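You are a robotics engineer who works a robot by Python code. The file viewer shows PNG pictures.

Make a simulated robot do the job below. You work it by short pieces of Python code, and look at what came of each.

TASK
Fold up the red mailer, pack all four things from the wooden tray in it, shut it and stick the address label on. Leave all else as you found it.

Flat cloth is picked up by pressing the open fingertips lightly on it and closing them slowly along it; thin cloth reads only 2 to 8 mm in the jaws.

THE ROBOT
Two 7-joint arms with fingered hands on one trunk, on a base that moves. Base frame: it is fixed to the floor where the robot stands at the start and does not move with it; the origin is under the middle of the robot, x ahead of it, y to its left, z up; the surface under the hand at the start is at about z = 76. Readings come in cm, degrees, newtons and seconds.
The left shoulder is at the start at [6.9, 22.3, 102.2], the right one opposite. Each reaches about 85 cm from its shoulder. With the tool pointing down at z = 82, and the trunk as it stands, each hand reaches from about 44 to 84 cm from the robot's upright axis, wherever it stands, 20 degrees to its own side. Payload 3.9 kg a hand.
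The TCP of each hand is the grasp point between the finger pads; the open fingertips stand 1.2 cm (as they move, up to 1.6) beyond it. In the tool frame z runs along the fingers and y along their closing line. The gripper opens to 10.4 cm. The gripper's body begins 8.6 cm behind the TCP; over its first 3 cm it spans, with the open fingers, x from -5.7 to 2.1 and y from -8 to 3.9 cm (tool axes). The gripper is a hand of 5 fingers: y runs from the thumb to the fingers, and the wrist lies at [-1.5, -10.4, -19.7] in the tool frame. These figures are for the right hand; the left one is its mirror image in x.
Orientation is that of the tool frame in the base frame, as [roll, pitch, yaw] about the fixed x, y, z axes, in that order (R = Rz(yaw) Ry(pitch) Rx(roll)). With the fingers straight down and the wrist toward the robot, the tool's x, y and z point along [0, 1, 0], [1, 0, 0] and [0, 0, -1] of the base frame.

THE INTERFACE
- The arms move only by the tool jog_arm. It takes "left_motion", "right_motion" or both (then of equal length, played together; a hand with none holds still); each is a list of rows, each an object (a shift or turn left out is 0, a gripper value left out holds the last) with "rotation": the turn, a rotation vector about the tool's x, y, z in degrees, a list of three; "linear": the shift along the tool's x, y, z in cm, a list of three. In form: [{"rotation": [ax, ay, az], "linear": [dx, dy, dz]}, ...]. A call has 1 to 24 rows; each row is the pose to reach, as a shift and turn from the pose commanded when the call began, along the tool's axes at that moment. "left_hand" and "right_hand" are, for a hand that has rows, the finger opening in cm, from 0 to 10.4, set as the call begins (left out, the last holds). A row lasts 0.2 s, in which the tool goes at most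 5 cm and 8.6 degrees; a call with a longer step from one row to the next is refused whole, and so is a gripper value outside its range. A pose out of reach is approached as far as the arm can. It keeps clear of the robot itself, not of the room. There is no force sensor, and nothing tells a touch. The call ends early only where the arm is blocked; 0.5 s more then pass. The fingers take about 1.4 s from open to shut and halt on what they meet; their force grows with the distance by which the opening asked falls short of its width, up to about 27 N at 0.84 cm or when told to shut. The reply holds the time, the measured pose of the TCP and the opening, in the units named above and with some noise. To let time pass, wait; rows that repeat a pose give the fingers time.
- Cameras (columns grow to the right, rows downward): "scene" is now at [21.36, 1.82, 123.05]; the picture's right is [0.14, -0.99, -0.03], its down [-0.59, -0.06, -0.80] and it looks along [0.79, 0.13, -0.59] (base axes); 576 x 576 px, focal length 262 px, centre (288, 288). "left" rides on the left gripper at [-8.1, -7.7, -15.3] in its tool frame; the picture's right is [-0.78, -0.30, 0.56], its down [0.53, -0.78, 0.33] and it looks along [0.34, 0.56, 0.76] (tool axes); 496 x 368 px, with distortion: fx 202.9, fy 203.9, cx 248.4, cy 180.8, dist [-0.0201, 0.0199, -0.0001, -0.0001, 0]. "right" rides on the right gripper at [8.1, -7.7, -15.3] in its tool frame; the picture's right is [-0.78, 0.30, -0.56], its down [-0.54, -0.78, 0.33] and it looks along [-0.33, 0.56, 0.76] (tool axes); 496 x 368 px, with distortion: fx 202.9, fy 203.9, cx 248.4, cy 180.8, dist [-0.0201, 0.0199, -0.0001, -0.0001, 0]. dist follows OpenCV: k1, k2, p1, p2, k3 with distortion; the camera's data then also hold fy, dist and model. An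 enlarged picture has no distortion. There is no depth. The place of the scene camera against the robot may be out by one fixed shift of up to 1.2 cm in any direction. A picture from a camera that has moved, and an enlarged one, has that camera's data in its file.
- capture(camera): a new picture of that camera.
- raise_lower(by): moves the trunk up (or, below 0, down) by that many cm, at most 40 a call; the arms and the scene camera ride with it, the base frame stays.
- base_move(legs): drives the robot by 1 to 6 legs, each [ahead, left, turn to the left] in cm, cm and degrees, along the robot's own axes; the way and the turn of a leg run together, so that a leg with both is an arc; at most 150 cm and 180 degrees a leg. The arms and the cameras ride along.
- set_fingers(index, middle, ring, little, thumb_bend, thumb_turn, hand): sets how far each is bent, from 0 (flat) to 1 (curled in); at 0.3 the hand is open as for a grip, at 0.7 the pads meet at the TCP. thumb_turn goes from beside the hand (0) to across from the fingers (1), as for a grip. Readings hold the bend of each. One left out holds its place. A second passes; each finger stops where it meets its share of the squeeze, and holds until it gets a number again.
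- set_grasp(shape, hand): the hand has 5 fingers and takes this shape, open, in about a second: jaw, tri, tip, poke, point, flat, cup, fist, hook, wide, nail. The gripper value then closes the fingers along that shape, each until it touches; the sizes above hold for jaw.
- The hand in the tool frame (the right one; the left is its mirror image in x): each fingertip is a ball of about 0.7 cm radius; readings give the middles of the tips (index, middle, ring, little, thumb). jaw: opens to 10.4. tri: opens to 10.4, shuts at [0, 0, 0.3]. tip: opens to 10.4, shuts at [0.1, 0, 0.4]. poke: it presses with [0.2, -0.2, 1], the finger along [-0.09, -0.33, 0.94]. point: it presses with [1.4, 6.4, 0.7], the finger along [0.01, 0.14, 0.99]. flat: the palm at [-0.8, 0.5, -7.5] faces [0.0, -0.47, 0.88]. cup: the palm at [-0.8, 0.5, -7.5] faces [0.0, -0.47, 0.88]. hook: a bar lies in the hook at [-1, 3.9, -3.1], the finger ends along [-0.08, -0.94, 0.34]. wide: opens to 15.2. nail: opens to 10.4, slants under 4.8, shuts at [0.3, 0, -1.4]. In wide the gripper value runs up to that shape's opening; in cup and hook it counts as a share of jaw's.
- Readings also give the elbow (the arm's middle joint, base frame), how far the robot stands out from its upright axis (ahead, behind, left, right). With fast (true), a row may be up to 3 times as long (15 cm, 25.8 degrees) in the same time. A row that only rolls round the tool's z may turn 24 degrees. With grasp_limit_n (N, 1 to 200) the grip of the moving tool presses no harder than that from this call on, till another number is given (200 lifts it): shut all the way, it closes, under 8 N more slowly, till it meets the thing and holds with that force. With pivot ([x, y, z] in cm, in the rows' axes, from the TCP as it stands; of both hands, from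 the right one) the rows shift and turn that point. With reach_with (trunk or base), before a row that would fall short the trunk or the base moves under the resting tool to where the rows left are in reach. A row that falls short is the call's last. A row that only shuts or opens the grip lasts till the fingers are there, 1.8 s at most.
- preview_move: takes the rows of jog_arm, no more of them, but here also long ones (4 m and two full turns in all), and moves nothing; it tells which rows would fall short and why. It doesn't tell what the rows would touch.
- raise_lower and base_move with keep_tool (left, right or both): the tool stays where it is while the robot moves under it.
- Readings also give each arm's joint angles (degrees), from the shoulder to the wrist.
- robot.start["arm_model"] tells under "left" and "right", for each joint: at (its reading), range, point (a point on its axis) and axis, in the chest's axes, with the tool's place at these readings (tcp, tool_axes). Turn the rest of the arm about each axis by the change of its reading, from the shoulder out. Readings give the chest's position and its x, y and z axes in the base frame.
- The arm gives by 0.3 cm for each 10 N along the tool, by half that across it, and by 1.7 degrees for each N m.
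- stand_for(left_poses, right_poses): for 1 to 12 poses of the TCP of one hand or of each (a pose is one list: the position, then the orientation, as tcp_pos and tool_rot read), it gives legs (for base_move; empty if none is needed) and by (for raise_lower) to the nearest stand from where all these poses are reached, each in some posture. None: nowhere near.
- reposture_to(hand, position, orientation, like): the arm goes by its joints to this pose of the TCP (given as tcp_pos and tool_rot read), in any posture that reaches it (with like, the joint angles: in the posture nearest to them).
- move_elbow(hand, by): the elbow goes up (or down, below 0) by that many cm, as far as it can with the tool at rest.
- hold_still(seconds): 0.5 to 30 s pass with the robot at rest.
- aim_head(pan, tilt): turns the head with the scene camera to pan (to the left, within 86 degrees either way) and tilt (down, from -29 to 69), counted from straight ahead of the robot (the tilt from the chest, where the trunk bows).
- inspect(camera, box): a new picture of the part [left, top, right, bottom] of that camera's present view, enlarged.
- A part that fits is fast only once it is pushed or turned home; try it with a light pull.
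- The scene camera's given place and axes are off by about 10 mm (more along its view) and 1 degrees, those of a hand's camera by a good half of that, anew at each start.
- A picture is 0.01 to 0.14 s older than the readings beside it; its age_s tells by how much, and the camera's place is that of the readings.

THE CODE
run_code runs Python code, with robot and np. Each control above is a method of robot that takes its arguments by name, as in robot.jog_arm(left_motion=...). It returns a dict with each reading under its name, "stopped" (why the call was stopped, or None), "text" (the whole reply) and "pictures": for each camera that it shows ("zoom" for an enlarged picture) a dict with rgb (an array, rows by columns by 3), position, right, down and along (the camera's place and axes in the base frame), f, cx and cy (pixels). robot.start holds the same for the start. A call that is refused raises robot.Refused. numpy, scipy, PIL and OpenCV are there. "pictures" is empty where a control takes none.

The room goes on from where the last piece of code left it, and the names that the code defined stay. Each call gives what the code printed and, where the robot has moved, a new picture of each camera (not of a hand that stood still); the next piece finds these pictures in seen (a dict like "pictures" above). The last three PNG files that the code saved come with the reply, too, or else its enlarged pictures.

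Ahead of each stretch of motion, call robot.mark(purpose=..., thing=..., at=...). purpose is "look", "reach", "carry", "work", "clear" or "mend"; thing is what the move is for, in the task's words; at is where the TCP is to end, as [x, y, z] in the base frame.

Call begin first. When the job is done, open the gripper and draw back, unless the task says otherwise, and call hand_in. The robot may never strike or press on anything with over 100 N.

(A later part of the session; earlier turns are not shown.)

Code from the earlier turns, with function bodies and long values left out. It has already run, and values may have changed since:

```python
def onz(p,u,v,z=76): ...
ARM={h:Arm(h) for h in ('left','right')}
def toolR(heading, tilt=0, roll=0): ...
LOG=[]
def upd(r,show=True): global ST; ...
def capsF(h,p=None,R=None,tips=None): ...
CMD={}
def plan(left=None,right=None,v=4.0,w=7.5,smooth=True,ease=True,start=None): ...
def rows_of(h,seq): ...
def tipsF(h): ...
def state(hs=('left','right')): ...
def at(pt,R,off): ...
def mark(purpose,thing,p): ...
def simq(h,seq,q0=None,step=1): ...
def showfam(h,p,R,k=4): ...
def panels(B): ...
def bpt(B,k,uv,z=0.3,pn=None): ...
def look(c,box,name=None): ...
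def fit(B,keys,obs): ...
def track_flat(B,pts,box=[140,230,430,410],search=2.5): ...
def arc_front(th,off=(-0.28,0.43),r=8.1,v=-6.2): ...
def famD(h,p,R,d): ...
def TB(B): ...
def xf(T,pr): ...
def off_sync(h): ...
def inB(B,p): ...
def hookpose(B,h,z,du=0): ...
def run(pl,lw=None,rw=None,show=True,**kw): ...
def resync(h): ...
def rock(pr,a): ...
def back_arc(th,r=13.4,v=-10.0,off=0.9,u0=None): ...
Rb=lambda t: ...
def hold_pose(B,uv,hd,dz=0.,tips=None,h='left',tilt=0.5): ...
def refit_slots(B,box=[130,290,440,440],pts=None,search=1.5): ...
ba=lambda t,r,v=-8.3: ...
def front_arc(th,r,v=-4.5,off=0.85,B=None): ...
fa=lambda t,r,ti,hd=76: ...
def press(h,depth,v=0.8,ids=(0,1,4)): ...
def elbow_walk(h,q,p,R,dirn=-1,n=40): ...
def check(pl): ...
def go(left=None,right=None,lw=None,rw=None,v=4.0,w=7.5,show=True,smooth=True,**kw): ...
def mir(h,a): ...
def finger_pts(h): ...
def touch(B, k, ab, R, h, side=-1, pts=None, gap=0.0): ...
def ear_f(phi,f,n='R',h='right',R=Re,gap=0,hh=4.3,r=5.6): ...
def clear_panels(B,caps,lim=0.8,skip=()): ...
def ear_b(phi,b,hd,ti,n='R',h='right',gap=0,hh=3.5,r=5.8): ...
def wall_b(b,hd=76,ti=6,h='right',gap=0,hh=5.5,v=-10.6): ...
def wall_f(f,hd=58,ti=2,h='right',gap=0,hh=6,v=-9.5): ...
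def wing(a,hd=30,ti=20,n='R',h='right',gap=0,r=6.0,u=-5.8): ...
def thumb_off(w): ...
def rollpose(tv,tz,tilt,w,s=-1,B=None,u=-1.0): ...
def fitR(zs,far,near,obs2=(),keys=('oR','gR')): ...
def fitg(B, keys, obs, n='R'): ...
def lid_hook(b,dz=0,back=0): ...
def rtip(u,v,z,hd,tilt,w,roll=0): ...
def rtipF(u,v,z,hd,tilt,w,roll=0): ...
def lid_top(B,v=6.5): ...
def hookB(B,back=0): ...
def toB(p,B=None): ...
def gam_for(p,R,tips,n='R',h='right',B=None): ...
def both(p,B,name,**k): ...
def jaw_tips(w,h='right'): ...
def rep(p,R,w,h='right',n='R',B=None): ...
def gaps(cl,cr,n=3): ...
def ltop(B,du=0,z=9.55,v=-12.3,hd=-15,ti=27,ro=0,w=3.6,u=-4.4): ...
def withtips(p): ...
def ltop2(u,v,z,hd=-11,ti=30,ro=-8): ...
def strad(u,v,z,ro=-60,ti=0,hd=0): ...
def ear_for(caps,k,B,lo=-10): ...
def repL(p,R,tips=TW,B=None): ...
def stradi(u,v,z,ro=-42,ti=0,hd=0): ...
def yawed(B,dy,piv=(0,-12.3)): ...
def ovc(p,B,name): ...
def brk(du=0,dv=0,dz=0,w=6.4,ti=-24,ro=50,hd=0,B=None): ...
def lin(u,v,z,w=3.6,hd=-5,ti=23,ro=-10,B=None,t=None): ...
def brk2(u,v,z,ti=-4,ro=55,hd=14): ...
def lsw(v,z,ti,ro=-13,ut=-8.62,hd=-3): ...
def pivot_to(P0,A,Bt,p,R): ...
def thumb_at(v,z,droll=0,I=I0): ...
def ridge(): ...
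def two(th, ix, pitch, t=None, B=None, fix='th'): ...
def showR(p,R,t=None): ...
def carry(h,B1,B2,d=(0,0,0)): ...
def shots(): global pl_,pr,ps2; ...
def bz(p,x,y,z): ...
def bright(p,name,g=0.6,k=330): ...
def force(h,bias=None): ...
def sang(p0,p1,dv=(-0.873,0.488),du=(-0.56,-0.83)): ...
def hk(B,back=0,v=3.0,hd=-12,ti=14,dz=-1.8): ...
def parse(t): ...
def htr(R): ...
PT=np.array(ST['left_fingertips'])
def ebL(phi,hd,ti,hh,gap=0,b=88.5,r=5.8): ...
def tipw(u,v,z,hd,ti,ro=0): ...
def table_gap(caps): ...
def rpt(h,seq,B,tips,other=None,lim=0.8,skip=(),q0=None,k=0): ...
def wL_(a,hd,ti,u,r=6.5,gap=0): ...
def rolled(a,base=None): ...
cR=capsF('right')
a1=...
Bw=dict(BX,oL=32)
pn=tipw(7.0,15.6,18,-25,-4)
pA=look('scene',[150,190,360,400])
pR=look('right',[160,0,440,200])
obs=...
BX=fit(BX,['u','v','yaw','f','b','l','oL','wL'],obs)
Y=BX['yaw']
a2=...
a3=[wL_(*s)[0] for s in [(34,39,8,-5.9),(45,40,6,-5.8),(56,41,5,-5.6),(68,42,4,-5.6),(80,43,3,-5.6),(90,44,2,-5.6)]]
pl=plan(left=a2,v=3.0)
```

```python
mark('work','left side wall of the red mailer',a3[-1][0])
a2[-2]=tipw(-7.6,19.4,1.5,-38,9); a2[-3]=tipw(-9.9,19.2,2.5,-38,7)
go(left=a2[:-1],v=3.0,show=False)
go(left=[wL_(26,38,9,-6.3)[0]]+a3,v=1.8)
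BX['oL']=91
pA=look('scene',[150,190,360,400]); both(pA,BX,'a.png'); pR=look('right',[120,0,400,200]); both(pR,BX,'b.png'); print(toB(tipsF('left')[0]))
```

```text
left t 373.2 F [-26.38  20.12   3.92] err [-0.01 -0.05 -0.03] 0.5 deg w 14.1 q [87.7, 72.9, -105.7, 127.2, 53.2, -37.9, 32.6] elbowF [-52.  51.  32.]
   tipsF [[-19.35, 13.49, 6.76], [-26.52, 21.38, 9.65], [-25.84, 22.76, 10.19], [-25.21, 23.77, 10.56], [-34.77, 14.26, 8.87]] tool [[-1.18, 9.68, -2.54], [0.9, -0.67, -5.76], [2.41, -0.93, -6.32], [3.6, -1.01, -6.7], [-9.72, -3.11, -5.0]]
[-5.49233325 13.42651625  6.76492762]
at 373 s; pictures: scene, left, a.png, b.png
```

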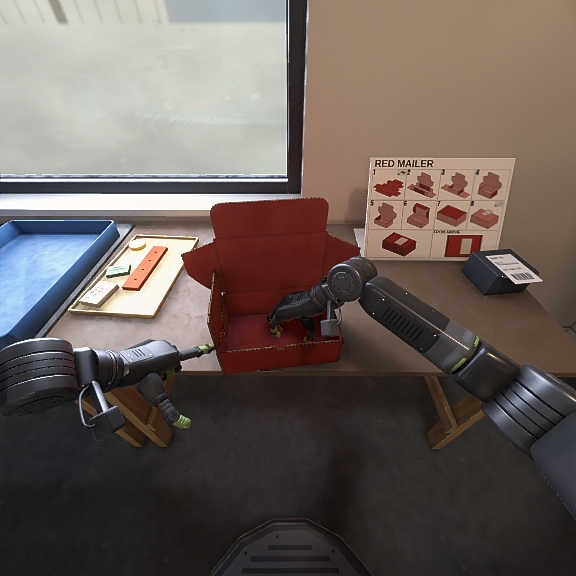

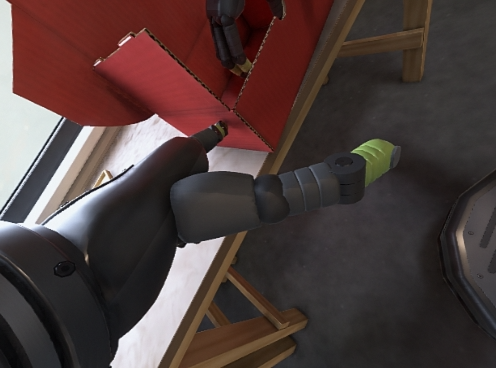

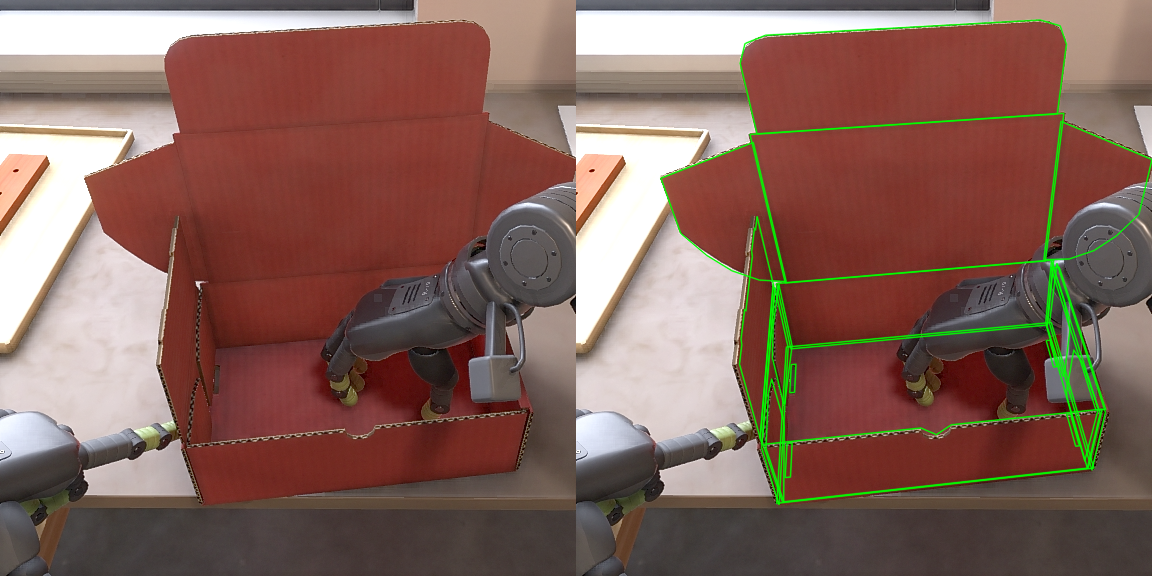

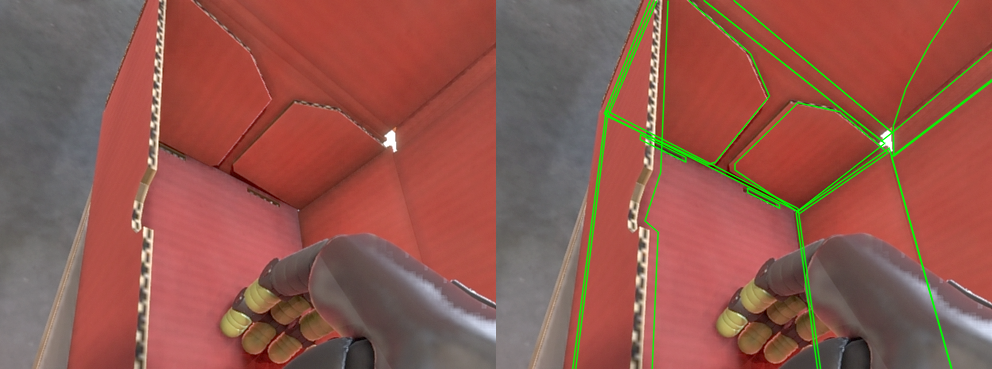

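```python
# free-air tips of the left jaw at several openings, from the log
seen_w={}
for t in LOG:
    d=parse(t)
    if d.get('left_shape') in ('jaw','wide'): seen_w[(d['left_shape'],round(d['left_width']))]=d['left_fingertips']
for k in sorted(seen_w): print(k,seen_w[k])
```

```text
('jaw', 3) [[-0.61, 2.18, 0.41], [1.12, 2.11, 0.43], [2.71, 2.05, 0.18], [4.27, 2.38, -1.15], [-0.03, -2.16, 0.32]]
('jaw', 5) [[-0.59, 3.28, 0.48], [1.14, 3.17, 0.44], [2.7, 3.31, 0.06], [4.34, 3.46, -1.16], [0.06, -3.41, 0.3]]
('jaw', 6) [[-0.57, 3.69, 0.45], [1.14, 3.66, 0.44], [2.63, 3.81, -0.01], [4.26, 4.01, -1.17], [0.02, -3.88, 0.3]]
('jaw', 7) [[-0.63, 4.14, 0.41], [1.07, 4.18, 0.37], [2.69, 4.2, 0.13], [4.09, 4.24, -1.27], [-0.03, -4.26, 0.28]]
('jaw', 8) [[-0.6, 4.72, 0.42], [1.14, 4.71, 0.41], [2.69, 4.81, -0.03], [4.31, 4.79, -1.47], [-0.05, -4.83, 0.28]]
('jaw', 9) [[-0.63, 6.0, 0.18], [1.03, 5.95, 0.36], [2.76, 5.98, 0.1], [4.34, 5.64, -1.84], [-0.15, -5.67, 0.05]]
('jaw', 10) [[-0.63, 6.0, 0.18], [1.15, 6.02, 0.45], [2.76, 5.98, 0.1], [4.34, 5.64, -1.84], [0.04, -6.01, 0.26]]
('wide', 3) [[-0.51, 2.46, 0.47], [1.06, 2.25, 0.37], [2.73, 1.85, 0.05], [4.14, 2.15, -1.15], [-0.14, -2.91, 0.41]]
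('wide', 4) [[-0.59, 2.41, 0.39], [1.06, 2.25, 0.37], [2.73, 1.85, 0.05], [4.14, 2.15, -1.15], [0.16, -3.24, 0.32]]
('wide', 7) [[-0.55, 4.28, 0.37], [1.04, 4.15, 0.45], [2.72, 4.23, -0.01], [4.28, 4.59, -1.3], [0.03, -4.36, 0.39]]
('wide', 8) [[-0.52, 4.21, 0.52], [1.04, 4.15, 0.45], [2.72, 4.23, -0.01], [4.28, 4.59, -1.3], [0.03, -4.36, 0.39]]
('wide', 14) [[-0.5, 7.62, -0.98], [1.11, 6.92, -0.27], [2.69, 6.88, -0.58], [4.36, 6.68, -2.68], [0.07, -7.61, -1.0]]
('wide', 15) [[-0.54, 8.06, -1.36], [1.13, 8.15, -1.19], [2.68, 8.08, -1.53], [4.45, 7.53, -3.53], [0.06, -8.07, -1.32]]
at 373 s; pictures: none, as the robot has not moved
```

```python
U0=-4.0
def rp(tv,tz,tilt,w,u=U0): return rollpose(tv,tz,tilt,w,s=1,u=u)
ap=[wL_(70,46,4,-5.6)[0],wL_(48,52,8,-5.6)[0],tipw(-5.8,23.5,6.0,-62,20),(inB(BX,[-6.5,32.0,7.0]),toolR(Y-76,36))]
st=rp(31.0,2.7,50,8)
pl=plan(left=ap,v=3.0); rpt('left',pl['left'],dict(BX,oL=46),PT,cR)
q=simq('left',pl['left'])[-1][0]; print()
pl2=plan(left=[st],start={'left':ap[-1]},v=3.0); rpt('left',pl2['left'],dict(BX,oL=46),jaw_tips(8,'left'),cR,q0=q)
q=simq('left',pl2['left'],q0=q)[-1][0]; print()
ro=[(18,4.0,50,8),(13.6,5.4,50,8),(13.45,5.6,38,8),(13.45,5.6,26,8),(13.45,5.2,17,7.4),(13.45,4.6,10,6),(13.45,4.2,6,4.6),(13.45,4.0,3,3.2),(13.45,3.8,1,2)]
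for a,(qq,e,el) in zip(ro,simq('left',[rp(*a) for a in ro],q0=q)):
    print(a,qq.round(0),round(e,2),gaps(capsF('left',*rp(*a),jaw_tips(a[3],'left')),cR,1)[0][0]); rep(*rp(*a),a[3],'left','L',dict(BX,oL=91))
```

```text
[-26.4  21.5   3.4] [-5.6 14.8  6.3] [  87.   75. -107.  125.   55.  -34.   27.] 0.0 {'iL': (-1.1, 13)} tab (5.6, 6) 13.0
[-26.2  23.5   2. ] [-5.7 16.5  5.3] [  87.   77. -110.  122.   62.  -25.   15.] 0.02 {'oL': (-0.1, 6), 'sL': (-0.0, 6), 'iL': (-0.1, 5)} tab (4.5, 6) 14.5
[-25.6  25.3   0.7] [-5.6 18.   4.5] [  88.   78. -115.  116.   83.  -17.  -11.] 0.02 {'oL': (-0.1, 6), 'sL': (-0.1, 6), 'iL': (-0.2, 5)} tab (3.7, 6) 15.9
[-25.3  27.7   0.6] [-5.6 20.3  5. ] [  83.   81. -110.  111.  121.  -17.  -54.] 0.01 {} tab (3.8, 11) 18.1
[-24.9  30.1   0.5] [-5.7 22.7  5.6] [  73.   82. -101.  104.  148.  -24.  -86.] 0.02 {} tab (3.8, 11) 20.4
[-24.5  31.    0.6] [-5.9 23.8  6.4] [  68.   82.  -96.   98.  162.  -32. -102.] 0.01 {} tab (3.9, 11) 21.5
[-24.   31.4   1.8] [-6.  24.4  8.3] [  50.   80.  -74.   92.  162.  -42. -104.] 0.01 {} tab (5.1, 11) 22.4
[-23.4  31.7   4. ] [-6.1 25.  11. ] [  42.   78.  -63.   88.  162.  -51. -105.] 0.0 {'iL': (0.4, 6)} tab (7.3, 11) 23.4
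[-23.   31.8   5.9] [-6.1 25.4 13.3] [  41.   77.  -58.   85.  162.  -57. -104.] 0.0 {} tab (9.2, 11) 24.3
[-22.7  31.8   7. ] [-6.1 25.6 14.5] [  41.   76.  -56.   84.  162.  -60. -104.] 0.0 {} tab (10.3, 11) 24.9

[-21.7  30.6   6.9] [-5.6 26.9  9.6] [  43.   70.  -56.   77.  162.  -68. -106.] 0.0 {} tab (3.2, 17) 24.7
[-20.7  29.5   6.7] [-5.1 25.9  9.8] [  45.   64.  -56.   69.  162.  -76. -107.] 0.0 {} tab (2.4, 17) 23.5
[-19.8  28.3   6.6] [-4.6 24.9  9.9] [  48.   57.  -56.   60.  161.  -85. -108.] 0.0 {} tab (2.0, 17) 22.4

(18, 4.0, 50, 8) [  49.   52.  -58.   77.  158.  -64. -103.] 0.0 10.7
   g 60.0 {} idx [-4.6 11.9 11.2] th [-4.  18.1  4.1]
(13.6, 5.4, 50, 8) [ 51.  50. -59.  81. 156. -57. -99.] 0.0 7.0
   g 60.0 {'efL': (0.2, 17), 'oL': (0.1, 17), 'iL': (0.1, 9)} idx [-4.6  7.5 12.6] th [-4.  13.7  5.5]
(13.45, 5.6, 38, 8) [ 60.  51. -67.  86. 145. -50. -87.] 0.0 5.2
   g 74.0 {'efL': (0.1, 17), 'oL': (-0.1, 17), 'iL': (0.0, 9)} idx [-4.6  6.  11.4] th [-4.  13.5  5.7]
(13.45, 5.6, 26, 8) [ 70.  51. -77.  90. 133. -47. -73.] 0.02 3.7
   g 88.0 {'efL': (0.1, 17), 'oL': (-0.1, 17), 'iL': (-0.0, 9)} idx [-4.6  4.9  9.7] th [-4.  13.5  5.7]
(13.45, 5.2, 17, 7.4) [ 76.  49. -84.  91. 124. -47. -63.] 0.0 3.0
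   g 104.0 {'efL': (0.0, 17), 'oL': (-0.1, 17), 'iL': (0.0, 9)} idx [-4.6  5.   7.8] th [-4.  13.5  5.3]
(13.45, 4.6, 10, 6) [ 80.  47. -88.  91. 118. -47. -57.] 0.0 3.3
   g 122.0 {'efL': (0.0, 17), 'oL': (-0.1, 17), 'iL': (-0.0, 9)} idx [-4.6  6.1  5.9] th [-4.  13.4  4.7]
(13.45, 4.2, 6, 4.6) [ 82.  47. -91.  91. 114. -48. -53.] 0.0 4.2
   g 138.0 {'efL': (0.0, 17), 'oL': (-0.1, 17), 'iL': (0.0, 6)} idx [-4.6  7.4  4.8] th [-4.  13.4  4.3]
(13.45, 4.0, 3, 3.2) [ 83.  46. -93.  91. 112. -50. -51.] 0.0 4.6
   g 154.0 {'efL': (0.0, 17), 'oL': (-0.1, 17), 'iL': (0.0, 6)} idx [-4.6  8.8  4.2] th [-4.  13.4  4.1]
(13.45, 3.8, 1, 2) [ 84.  46. -94.  91. 110. -50. -50.] 0.0 5.0
   g 168.0 {'efL': (0.0, 17), 'oL': (-0.2, 17), 'iL': (-0.0, 9)} idx [-4.6 10.   3.8] th [-4.  13.4  3.9]
at 373 s; pictures: none, as the robot has not moved
```

```python
print(ARM['left'].rng)
for nm,(p,R) in [('now',CMD['left']),('a48',ap[1]),('ap2',ap[2]),('ap3',ap[3]),('st',st),('ro1',rp(*ro[1])),('ro4',rp(*ro[4])),('end',rp(*ro[-1]))]:
    print(nm); showfam('left',p,R,5)
print(robot.preview_move(left_motion=rows_of('left',ap+[st,rp(*ro[0]),rp(*ro[1])]))['text'][:900])
```

```text
[[ -66.  170.]
 [ -23.  147.]
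 [-147.  147.]
 [   2.  144.]
 [-164.  164.]
 [-115.  115.]
 [-172.  172.]]
now
   el [-56.  22.   3.] q [  15.    2.   15.  127.   31. -107.  -35.] m 8
   el [-58.  37.   7.] q [ 11.  30.  -2. 127.  47. -88. -11.] m 17
   el [-57.  48.  19.] q [ 22.  60. -28. 127.  55. -62.  10.] m 17
   el [-55.  50.  24.] q [ 37.  68. -47. 127.  56. -53.  17.] m 17
   el [-53.  51.  29.] q [ 63.  73. -78. 127.  55. -44.  25.] m 17
a48
   el [-56.  22.   3.] q [  14.    2.   28.  117.   42. -105.  -54.] m 10
   el [-62.  39.   8.] q [  4.  35.   6. 117.  63. -75. -32.] m 27
   el [-61.  48.  18.] q [  5.  59. -12. 117.  72. -51. -21.] m 27
   el [-59.  51.  25.] q [ 21.  73. -37. 117.  76. -35. -14.] m 27
   el [-56.  52.  32.] q [  77.   79. -102.  117.   78.  -21.   -7.] m 27
ap2
   el [-54.  27.   4.] q [  19.    9.   39.  100.   60. -108.  -70.] m 7
   el [-62.  39.   8.] q [  4.  34.  18. 100.  85. -79. -61.] m 36
   el [-63.  44.  12.] q [  1.  46.   9. 100.  95. -66. -61.] m 44
   el [-61.  52.  26.] q [ 11.  76. -29. 100. 131. -36. -77.] m 33
   el [-58.  52.  30.] q [ 48.  82. -73. 100. 150. -30. -91.] m 14
ap3
   el [-51.  33.   7.] q [  27.   20.   36.   84.   83. -113.  -72.] m 2
   el [-56.  40.   9.] q [ 18.  35.  20.  84. 102. -95. -73.] m 20
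   el [-57.  42.  11.] q [ 15.  42.  13.  84. 110. -88. -75.] m 27
   el [-59.  48.  18.] q [ 14.  58.  -6.  84. 130. -72. -84.] m 34
   el [-57.  52.  28.] q [  40.   76.  -55.   84.  162.  -60. -104.] m 2
st
   el [-47.  35.  10.] q [  35.   25.   21.   60.   99. -113.  -85.] m 2
   el [-48.  36.  11.] q [  33.   29.   14.   59.  106. -109.  -86.] m 6
   el [-49.  40.  12.] q [  32.   36.    1.   59.  118. -101.  -89.] m 14
   el [-50.  45.  17.] q [ 37.  50. -29.  59. 144. -89. -99.] m 20
   el [-49.  47.  21.] q [  48.   57.  -56.   59.  162.  -85. -108.] m 2
ro1
   el [-48.  27.   7.] q [ 31.  10.  10.  81.  94. -96. -72.] m 19
   el [-45.  19.   8.] q [  36.   -5.   30.   81.   74. -113.  -74.] m 2
   el [-49.  36.  10.] q [ 31.  29. -14.  81. 116. -76. -77.] m 39
   el [-48.  41.  14.] q [ 37.  40. -32.  81. 133. -66. -85.] m 31
   el [-47.  43.  18.] q [ 46.  47. -50.  81. 148. -59. -94.] m 16
ro4
   el [-44.  25.   8.] q [  37.    9.   -1.   91.   64. -103.  -59.] m 12
   el [-45.  29.   9.] q [ 37.  16.  -8.  91.  72. -96. -56.] m 19
   el [-44.  36.  13.] q [ 43.  31. -27.  91.  87. -79. -53.] m 36
   el [-44.  40.  16.] q [ 49.  38. -40.  91.  96. -69. -54.] m 46
   el [-41.  44.  27.] q [ 76.  49. -83.  91. 124. -47. -63.] m 40
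end
   el [-44.  22.   8.] q [  38.    3.    1.   91.   44. -113.  -63.] m 2
   el [-43.  34.  12.] q [ 44.  26. -26.  91.  71. -91. -49.] m 24
   el [-43.  38.  16.] q [ 50.  35. -41.  91.  81. -80. -47.] m 35
   el [-42.  41.  20.] q [ 59.  41. -56.  91.  90. -70. -46.] m 45
   el [-39.  43.  32.] q [  89.   46. -101.   91.  115.  -47.  -52.] m 46
every row is in reach
left fingertips at the last pose, as now bent (base frame): [[48.3, 53.7, 94.3], [50.2, 62.9, 88.4], [51.7, 63.5, 88.6], [52.9, 63.9, 88.8], [39.6, 63.8, 86.1]]
at 373 s; pictures: scene
```

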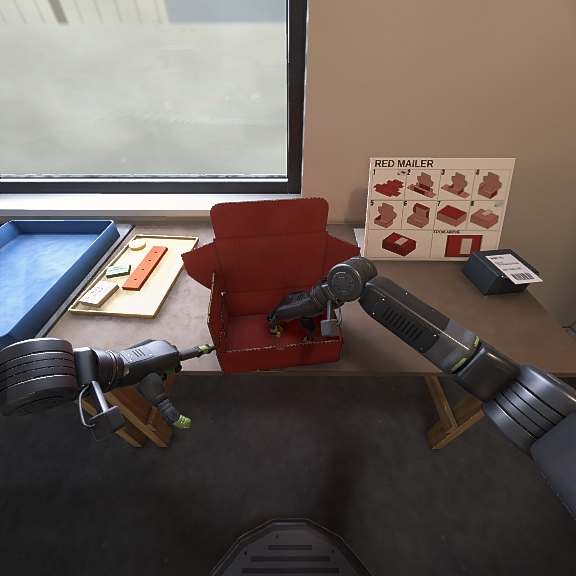

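```python
ap=[wL_(70,45,2,-5.6)[0],wL_(50,49,3,-5.6)[0],wL_(38,54,6,-5.6)[0],tipw(-6.0,24.5,5.6,-61,14),tipw(-6.2,28.0,9.0,-70,26)]
st=rp(34.0,2.2,48,7)
pl=plan(left=ap,v=3.0); rpt('left',pl['left'],dict(BX,oL=40),PT,cR)
print(st[0], clear_panels(dict(BX,oL=41),capsF('left',*st,jaw_tips(7,'left')),3), table_gap(capsF('left',*st,jaw_tips(7,'left'))), st[0]+st[1]@np.array([1.5,-10.4,-19.7]))
showfam('left',*st,5)
pS=look('scene',[0,200,200,400]); bright(pS,'a.png')
```

```text
[-26.5  21.6   3.6] [-5.6 14.9  6.3] [  88.   75. -107.  126.   56.  -35.   27.] 0.0 {'iL': (-0.9, 14)} tab (5.5, 6) 13.1
[-26.4  23.9   2.4] [-5.6 16.9  5.2] [  88.   77. -109.  122.   64.  -30.   15.] 0.01 {'oL': (0.2, 6), 'sL': (0.5, 6), 'iL': (-1.1, 10)} tab (4.5, 6) 14.9
[-25.8  25.4   0.5] [-5.5 17.9  3.7] [  88.   77. -113.  117.   77.  -23.   -5.] 0.0 {'oL': (-0.4, 6), 'sL': (-0.6, 6), 'iL': (-1.0, 5)} tab (2.9, 6) 15.9
[-25.5  27.4   0.2] [-5.7 19.8  4. ] [  87.   80. -113.  112.  104.  -20.  -36.] 0.02 {'oL': (0.7, 6), 'sL': (0.7, 6), 'iL': (0.3, 5)} tab (3.2, 6) 17.7
[-25.5  29.9   0.6] [-5.8 22.3  4.7] [  82.   82. -108.  107.  126.  -23.  -62.] 0.0 {} tab (3.8, 11) 20.1
[-25.5  32.3   1.1] [-6.  24.7  5.8] [  78.   84. -103.  102.  144.  -29.  -83.] 0.0 {} tab (4.4, 11) 22.5
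[-25.1  34.    1.7] [-6.2 26.6  7.1] [  75.   84. -101.   95.  158.  -38.  -99.] 0.0 {} tab (5.1, 11) 24.3
[-24.6  34.9   2.3] [-6.2 27.6  8.3] [  61.   82.  -86.   89.  162.  -46. -104.] 0.01 {} tab (5.6, 11) 25.5
[-24.3  35.1   2.7] [-6.2 28.   9. ] [  52.   81.  -75.   87.  162.  -50. -106.] 0.01 {} tab (6.0, 11) 25.9
[-20.15692639  31.50347938   5.61485557] {} (1.5, 17) [-21.41354195  53.11791645  11.06802233]
   el [-47.  37.  12.] q [  36.   31.   16.   53.  102. -113.  -89.] m 2
   el [-47.  37.  12.] q [  36.   31.   16.   53.  102. -113.  -89.] m 2
   el [-50.  43.  16.] q [ 36.  46. -16.  53. 132. -98. -97.] m 17
   el [-50.  46.  20.] q [  44.   54.  -43.   53.  152.  -92. -106.] m 12
   el [-49.  47.  22.] q [  51.   58.  -60.   53.  162.  -89. -111.] m 2
at 373 s; pictures: a.png
```

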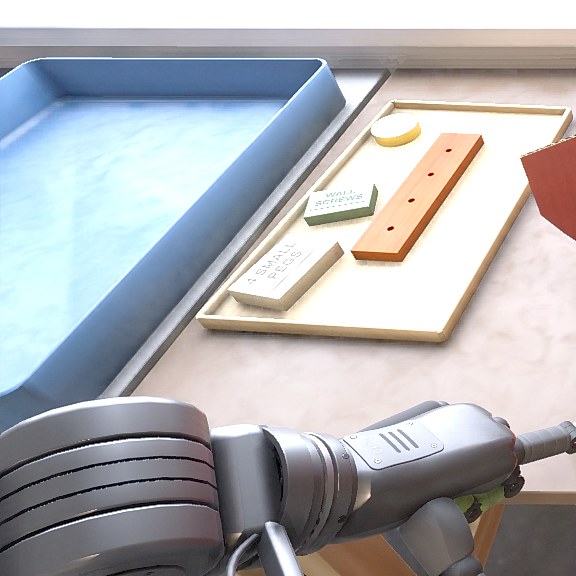

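```python
print([onz(pS,*q,0).round(1) for q in [(100,397),(345,102)]],[[onz(pS,*q,z).round(1) for z in (5,7,9)] for q in [(25,385),(322,60)]])
def rp2(tv,tz,tilt,w,dh=0,u=U0): return at(inB(BX,[u,tv,tz]),toolR(Y-90+dh,tilt),thumb_off(w))
st=rp2(33.3,2.2,47,7,dh=20,u=-6.0)
c=capsF('left',*st,jaw_tips(7,'left'))
print(st[0], clear_panels(dict(BX,oL=41),c,3), table_gap(c), st[0]+st[1]@np.array([1.5,-10.4,-19.7]),toB(st[0]+st[1]@jaw_tips(7,'left')[0]))
showfam('left',*st,5)
ap=[wL_(70,45,2,-5.6)[0],wL_(50,49,3,-5.6)[0],wL_(38,53,6,-5.6)[0],tipw(-6.0,23.5,5.6,-59,14),tipw(-6.0,26.0,9.0,-65,27)]
pl=plan(left=ap,v=3.0); rpt('left',pl['left'][-4:],dict(BX,oL=40),PT,cR,q0=simq('left',pl['left'])[-5][0])
print([ (p+R@np.array([1.5,-10.4,-19.7])).round(0) for p,R in pl['left'][-3:]])
```

```text
[array([-12.6,  59.4,   0. ]), array([32.2, 60. ,  0. ])] [[array([-15.1,  60.1,   5. ]), array([-16.5,  57.5,   7. ]), array([-18. ,  54.9,   9. ])], [array([33.8, 61.4,  5. ]), array([30.3, 58.7,  7. ]), array([26.8, 56. ,  9. ])]]
[-21.1612439   30.77132809   5.56889327] {'iL': (2.5, 6)} (1.9, 17) [-29.68949027  50.56497357  11.39818247] [-4.58079196 27.64647531  8.38823942]
   el [-49.  28.   6.] q [  29.   11.   46.   80.   80. -113.  -77.] m 2
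   el [-57.  38.   8.] q [ 14.  32.  19.  80. 110. -86. -80.] m 29
   el [-59.  41.  10.] q [ 12.  39.  11.  80. 120. -79. -83.] m 36
   el [-59.  46.  14.] q [ 10.  51.  -3.  80. 136. -69. -91.] m 28
   el [-58.  50.  21.] q [  18.   66.  -29.   80.  161.  -60. -107.] m 3
[-25.6  31.2   1.1] [-6.  23.8  5.9] [  78.   84. -104.  105.  142.  -25.  -79.] 0.0 {} tab (4.5, 11) 21.6
[-25.2  32.2   1.7] [-6.1 25.   7.2] [  74.   84. -101.  100.  159.  -31.  -97.] 0.0 {} tab (5.1, 11) 22.9
[-24.8  32.7   2.2] [-6.1 25.8  8.4] [  48.   84.  -74.   96.  162.  -37. -102.] 0.02 {} tab (5.6, 11) 23.7
[-24.4  32.8   2.5] [-6. 26.  9.] [  36.   82.  -60.   94.  162.  -41. -104.] 0.01 {} tab (5.9, 11) 23.9
[array([-34.,  47.,  17.]), array([-33.,  48.,  16.]), array([-33.,  49.,  15.])]
at 373 s; pictures: none, as the robot has not moved
```

```python
mark('reach','left side wall of the red mailer',st[0])
upd(robot.move_elbow(hand='left',by=-14),False); state(['left'])
go(left=ap[:4],v=3.0,show=False)
BX['oL']=41
both(look('scene',[100,230,300,400]),BX,'a.png')
state(['left'])
```

```text
left t 375.7 F [-26.35  20.04   3.83] err [ 0.02 -0.14 -0.12] 0.4 deg w 14.04 q [21.6, 59.8, -27.6, 127.0, 55.4, -62.1, 10.1] elbowF [-57.  48.  19.]
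   tipsF [[-19.41, 13.42, 6.6], [-26.48, 21.29, 9.56], [-25.81, 22.67, 10.1], [-25.17, 23.68, 10.47], [-34.75, 14.19, 8.78]] tool [[-1.2, 9.6, -2.47], [0.9, -0.67, -5.76], [2.41, -0.93, -6.32], [3.6, -1.01, -6.7], [-9.72, -3.11, -5.0]]
left t 377.5 F [-25.59  30.95   0.77] err [ 0.03 -0.03 -0.22] 0.5 deg w 13.99 q [0.7, 72.6, -13.2, 105.5, 109.4, -40.1, -56.1] elbowF [-62.  51.  25.]
   tipsF [[-21.13, 23.36, 5.49], [-26.11, 33.13, 6.19], [-25.16, 34.37, 6.66], [-24.33, 35.24, 7.0], [-35.83, 28.29, 4.93]] tool [[-1.2, 9.6, -2.47], [0.9, -0.67, -5.76], [2.41, -0.93, -6.32], [3.6, -1.01, -6.7], [-9.72, -3.11, -5.0]]
at 378 s; pictures: scene, left, a.png
```

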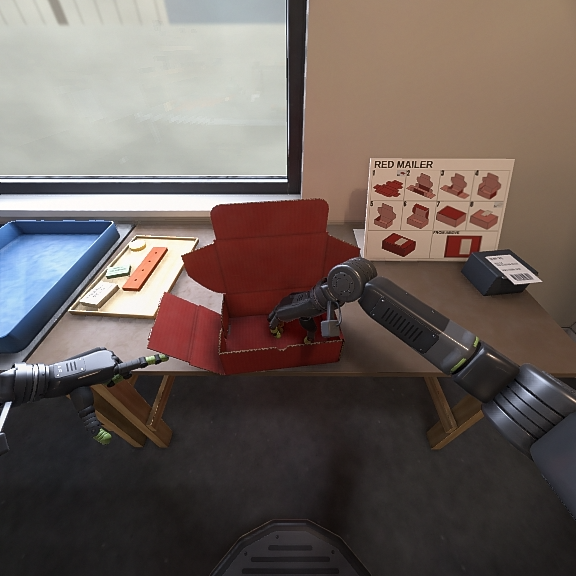

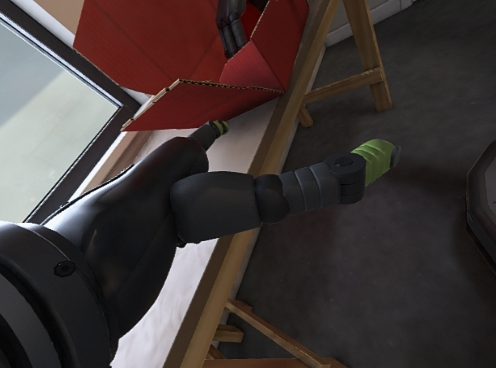

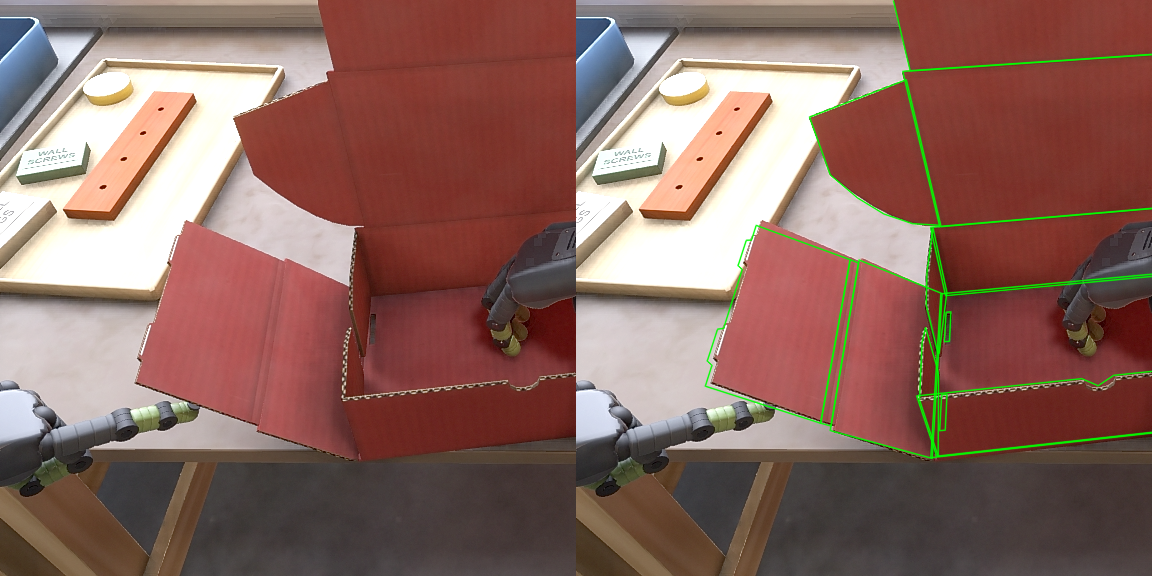

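```python
BX['oL']=42.5
st=rp2(33.0,2.2,47,7.6,dh=20,u=-6.0)
go(left=[(np.array([-25.2,32.3,4.6]),toolR(-56,26)),st],lw=7.6,v=2.5,w=6)
print(ST['left_shape'])
r1=[rp2(26,2.7,49,7.6,dh=13,u=-5.2),rp2(19,4.0,50,7.6,dh=5,u=-4.3),rp2(15.5,5.0,50,7.6,dh=1),rp2(13.7,5.5,48,7.6),rp2(13.45,5.6,38,7.6),rp2(13.45,5.6,27,7.6)]
pl=plan(left=r1,v=1.8,w=4); rpt('left',pl['left'][::2],dict(BX,oL=91,sL=50,iL=50),jaw_tips(7.6,'left'),cR,k=4)
both(look('scene',[100,230,300,400]),BX,'a.png')
```

```text
left t 379.5 F [-21.08  30.01   5.56] err [-0.05 -0.29 -0.23] 0.4 deg w 7.7 q [10.0, 50.8, -3.0, 80.9, 135.8, -68.2, -91.1] elbowF [-59.  45.  14.]
   tipsF [[-20.09, 26.64, 8.54], [-18.55, 27.58, 8.56], [-17.29, 28.42, 8.82], [-16.25, 30.05, 9.91], [-22.41, 32.63, 1.94]] tool [[-0.65, 4.53, 0.5], [1.14, 4.46, 0.38], [2.65, 4.53, 0.07], [4.31, 4.67, -1.4], [0.02, -4.65, 0.31]]
wide
[-20.8  29.3   5.8] [-5.9 32.1  2.3] [ 12.  50.  -4.  81. 135. -69. -91.] 0.01 {} tab (1.8, 17) 23.6
[-20.2  26.1   6.1] [-5.5 28.8  2.5] [ 15.  48.  -8.  81. 134. -69. -90.] 0.0 {} tab (1.8, 17) 20.5
[-19.6  22.9   6.5] [-5.1 25.5  2.8] [ 19.  46. -11.  82. 132. -69. -89.] 0.0 {} tab (2.1, 17) 17.5
[-18.9  19.8   7. ] [-4.7 22.3  3.4] [ 23.  43. -15.  81. 131. -70. -87.] 0.0 {} tab (2.6, 17) 14.5
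[-18.3  16.6   7.7] [-4.3 19.1  4.1] [ 28.  40. -19.  80. 129. -71. -86.] 0.0 {} tab (3.3, 17) 11.7
[-17.8  13.5   8.6] [-4. 16.  5.] [ 32.  37. -22.  80. 128. -71. -84.] 0.0 {} tab (4.2, 17) 9.2
[-17.5  10.9   9.1] [-4.  13.6  5.7] [ 35.  37. -26.  82. 123. -69. -79.] 0.0 {'efL': (0.2, 17), 'oL': (0.1, 17)} tab (4.9, 17) 6.6
[-17.5  10.4   8.7] [-4.  13.5  5.7] [ 39.  39. -30.  85. 117. -67. -73.] 0.0 {'efL': (0.1, 17), 'oL': (-0.1, 17)} tab (4.9, 17) 5.5
[-17.4  10.    8.3] [-4.  13.5  5.7] [ 42.  40. -35.  88. 111. -66. -67.] 0.0 {'efL': (0.0, 17), 'oL': (-0.1, 17)} tab (4.9, 17) 4.6
[-17.4   9.8   8. ] [-4.  13.5  5.7] [ 45.  40. -37.  89. 107. -66. -63.] 0.0 {'efL': (0.1, 17), 'oL': (-0.1, 17)} tab (4.9, 17) 4.1
at 380 s; pictures: scene, left, a.png
```

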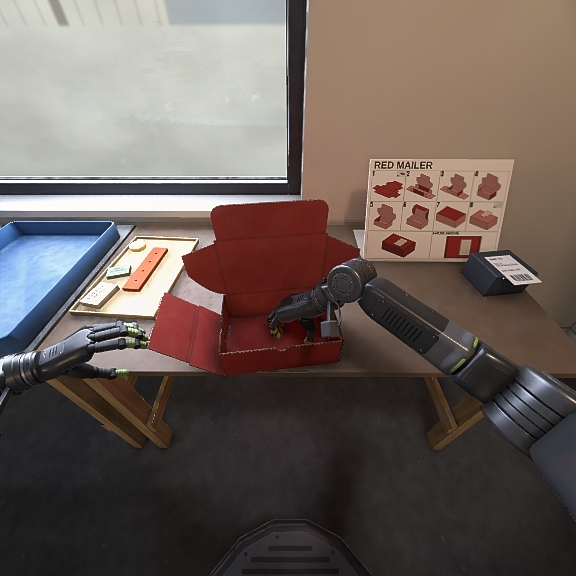

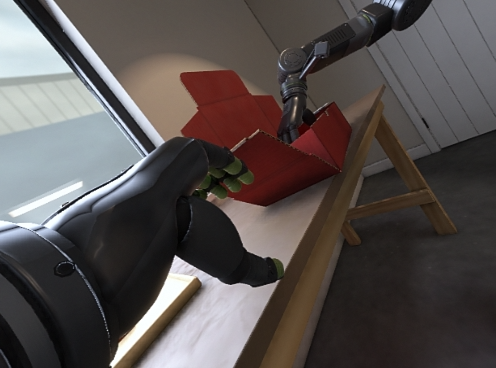

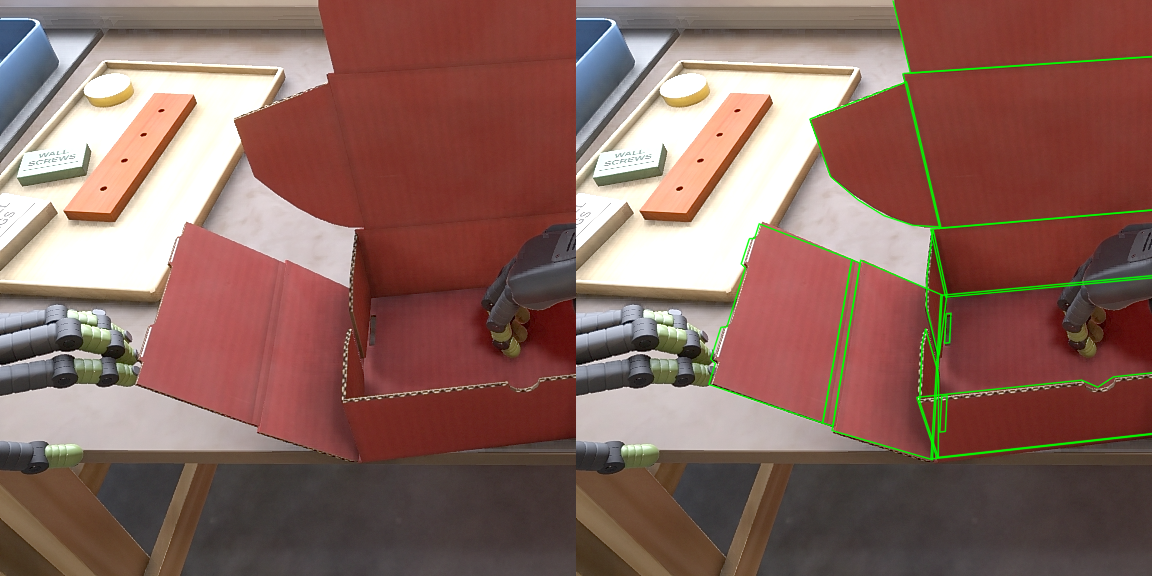

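```python
cl=[clear_panels(dict(BX,oL=91,sL=g/2,iL=g/2),capsF('right'),3).get('iL') for g in (70,90,110,130)]; print(cl)
assert all(c is None or c[0]>0.5 for c in cl)
mark('work','left inner wall of the red mailer',r1[-1][0])
go(left=r1,v=1.8,w=4)
BX.update(oL=91,sL=45,iL=45)
pA=look('scene',[170,260,310,400]); both(pA,BX,'a.png'); pR=look('right',[120,0,400,200]); both(pR,BX,'b.png'); pL=look('left',[180,60,460,320]); both(pL,BX,'c.png'); print(toB(tipsF('left')[0]),toB(tipsF('left')[4]),force('left'))
```

```text
[None, None, (2.2, 5), None]
left t 383.8 F [-17.36   9.67   7.94] err [ 0.02 -0.14 -0.06] 0.5 deg w 7.65 q [44.6, 40.1, -37.1, 89.5, 107.4, -65.5, -62.2] elbowF [-45.  40.  16.]
   tipsF [[-17.44, 5.37, 9.58], [-15.68, 5.6, 9.7], [-14.2, 5.99, 9.94], [-12.61, 6.75, 11.31], [-17.86, 13.62, 5.52]] tool [[-0.65, 4.53, 0.5], [1.13, 4.59, 0.39], [2.65, 4.53, 0.07], [4.31, 4.67, -1.4], [0.02, -4.65, 0.31]]
[-4.63001819  5.13093277  9.58016356] [-3.99428448 13.36953103  5.52076196] [ 4. -7.  3.]
at 384 s; pictures: scene, left, a.png, b.png, c.png
```

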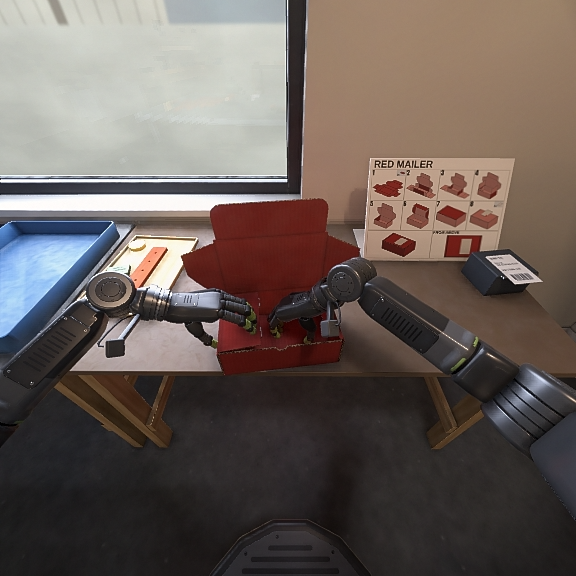

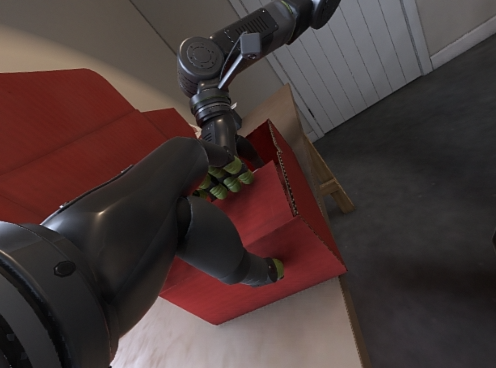

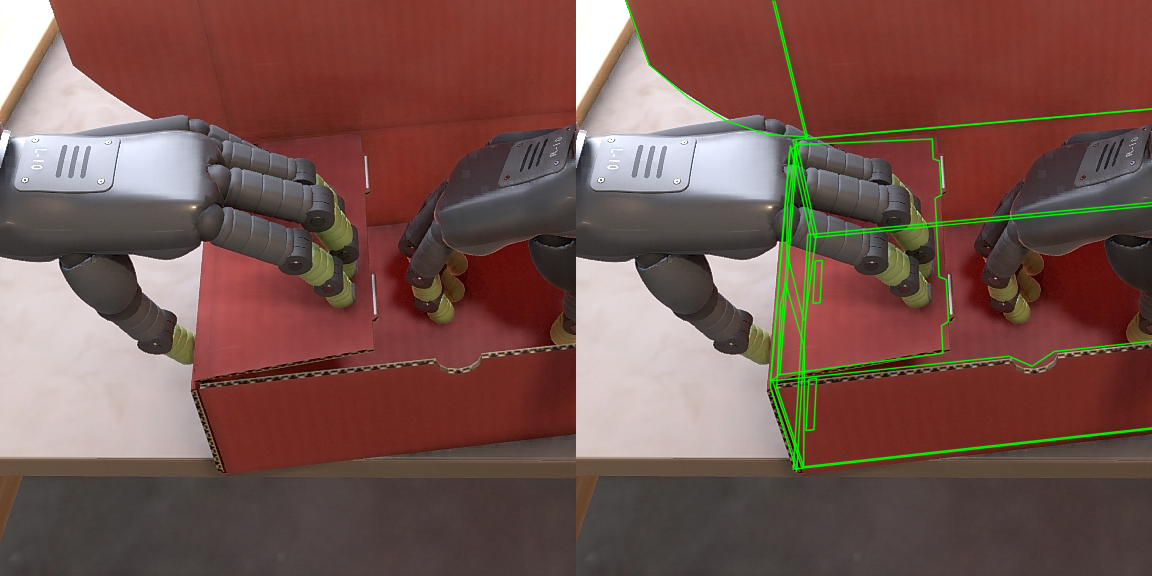

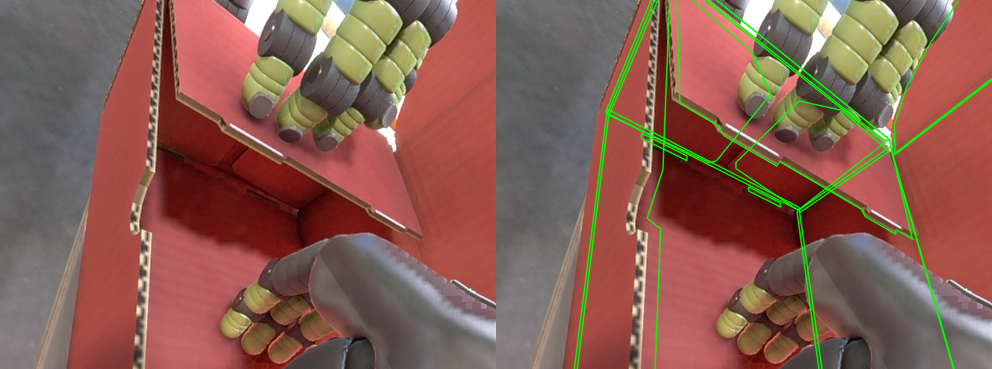

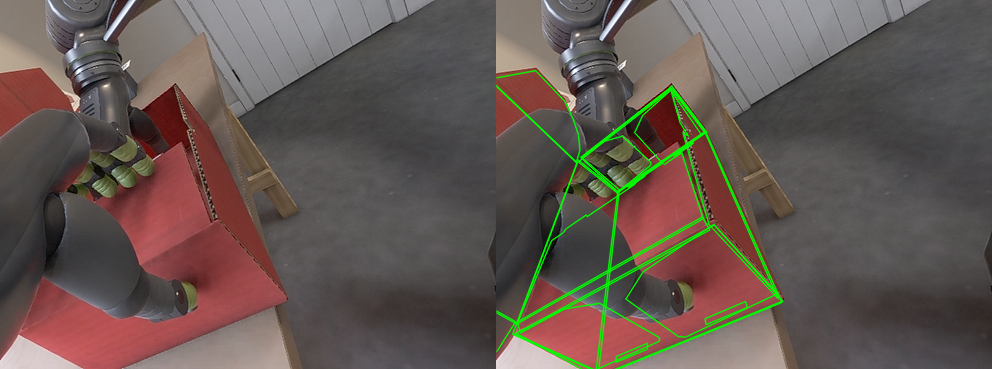

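```python
BX['u']-=0.15
def step(tv,tz,tilt,w,n=3,**kw):
    # shift for the new opening comes first, so the thumb keeps its place
    p0,R0=CMD['left']; p1,R1=rp2(tv,tz,tilt,w); w0=ST['left_width']
    sh=R0@np.array([0,(w-w0)/2,0]); 
    pl=plan(left=[(p1,R1)],start={'left':(p0+sh,R0)},v=1.5,w=4,ease=False); check(pl); run(pl,lw=w,show=False,**kw)
    print('w',ST['left_width'],'idx',toB(tipsF('left')[0]).round(2),'mid',toB(tipsF('left')[1]).round(2),'th',toB(tipsF('left')[4]).round(2),'f',force('left'))
step(13.4,4.9,13,6.0)
step(13.4,4.3,6,4.4)
BX.update(sL=70,iL=70)
pA=look('scene',[200,310,260,380]); both(pA,BX,'a.png'); pR=look('right',[160,0,340,140]); both(pR,BX,'b.png'); pL=look('left',[250,130,400,300]); both(pL,BX,'c.png')
```

```text
w 5.91 idx [-4.53  6.39  6.43] mid [-2.89  6.08  6.5 ] th [-3.88 13.47  4.84] f [ 9.  5. -0.]
w 4.58 idx [-4.72  7.51  4.75] mid [-3.12  7.29  4.71] th [-4.11 13.45  4.17] f [-8. -0. -2.]
at 387 s; pictures: scene, left, a.png, b.png, c.png
```

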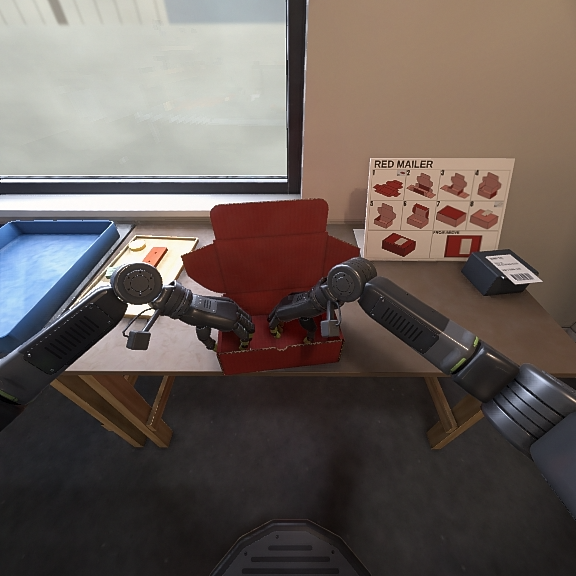

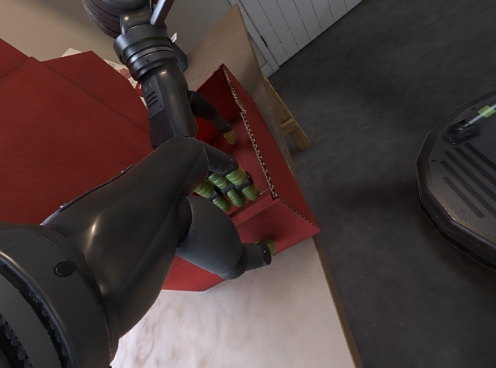

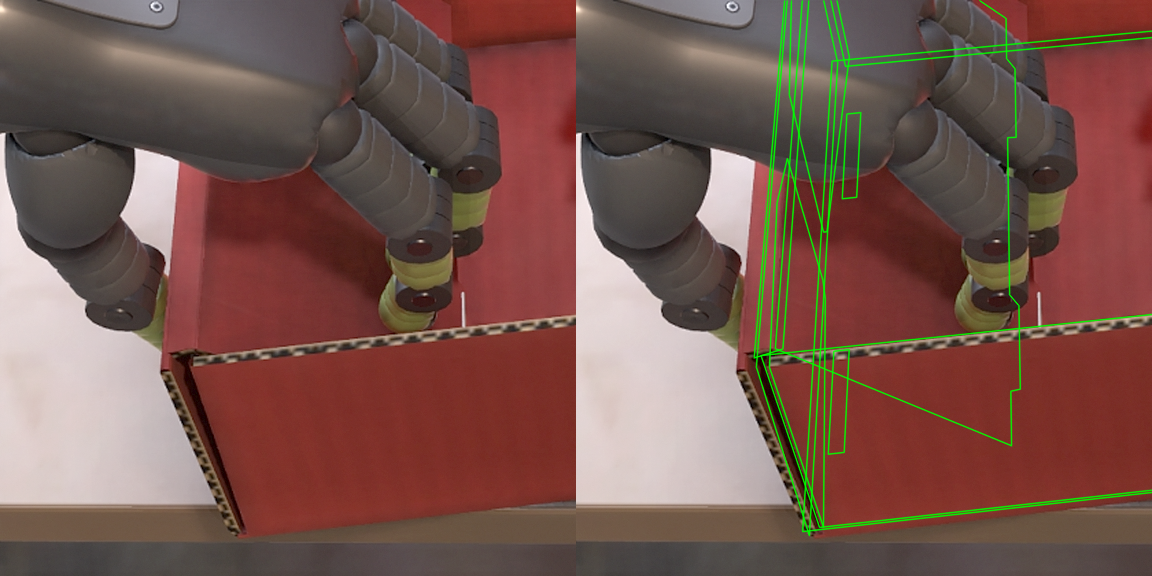

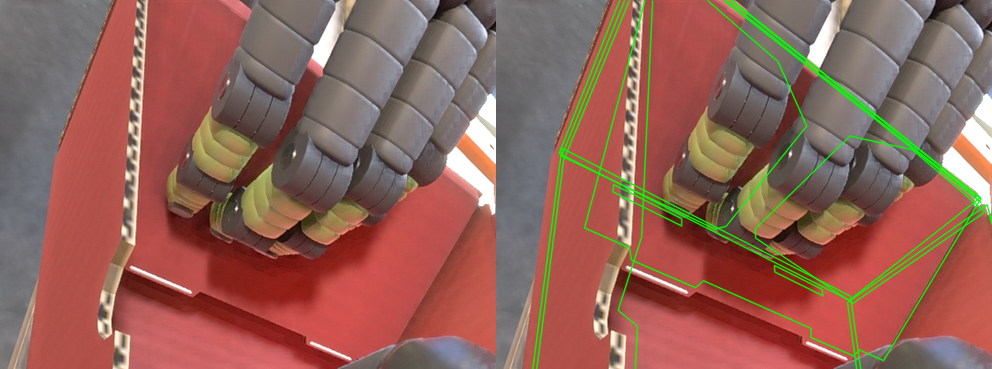

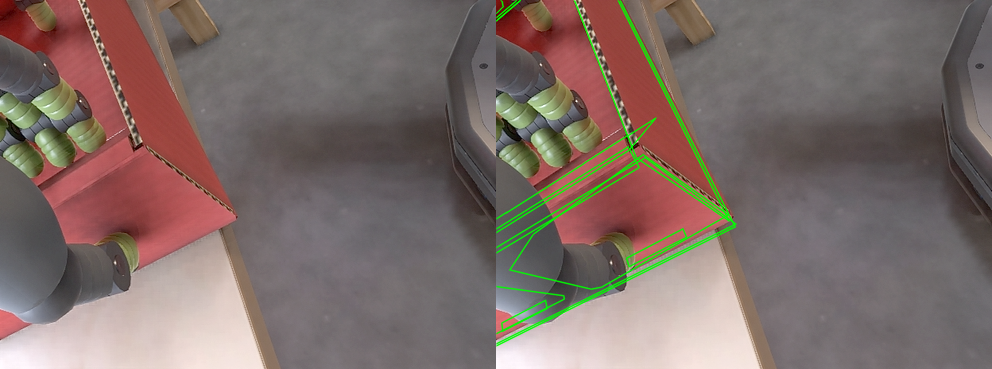

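```python
pZ=look('scene',[210,340,234,364]); bright(pZ,'a.png')
pB=look('scene',[200,280,360,400]); both(pB,BX,'b.png')
pZL=look('left',[262,180,302,210]); bright(pZL,'c.png')
```

```text
at 387 s; pictures: a.png, b.png, c.png
```

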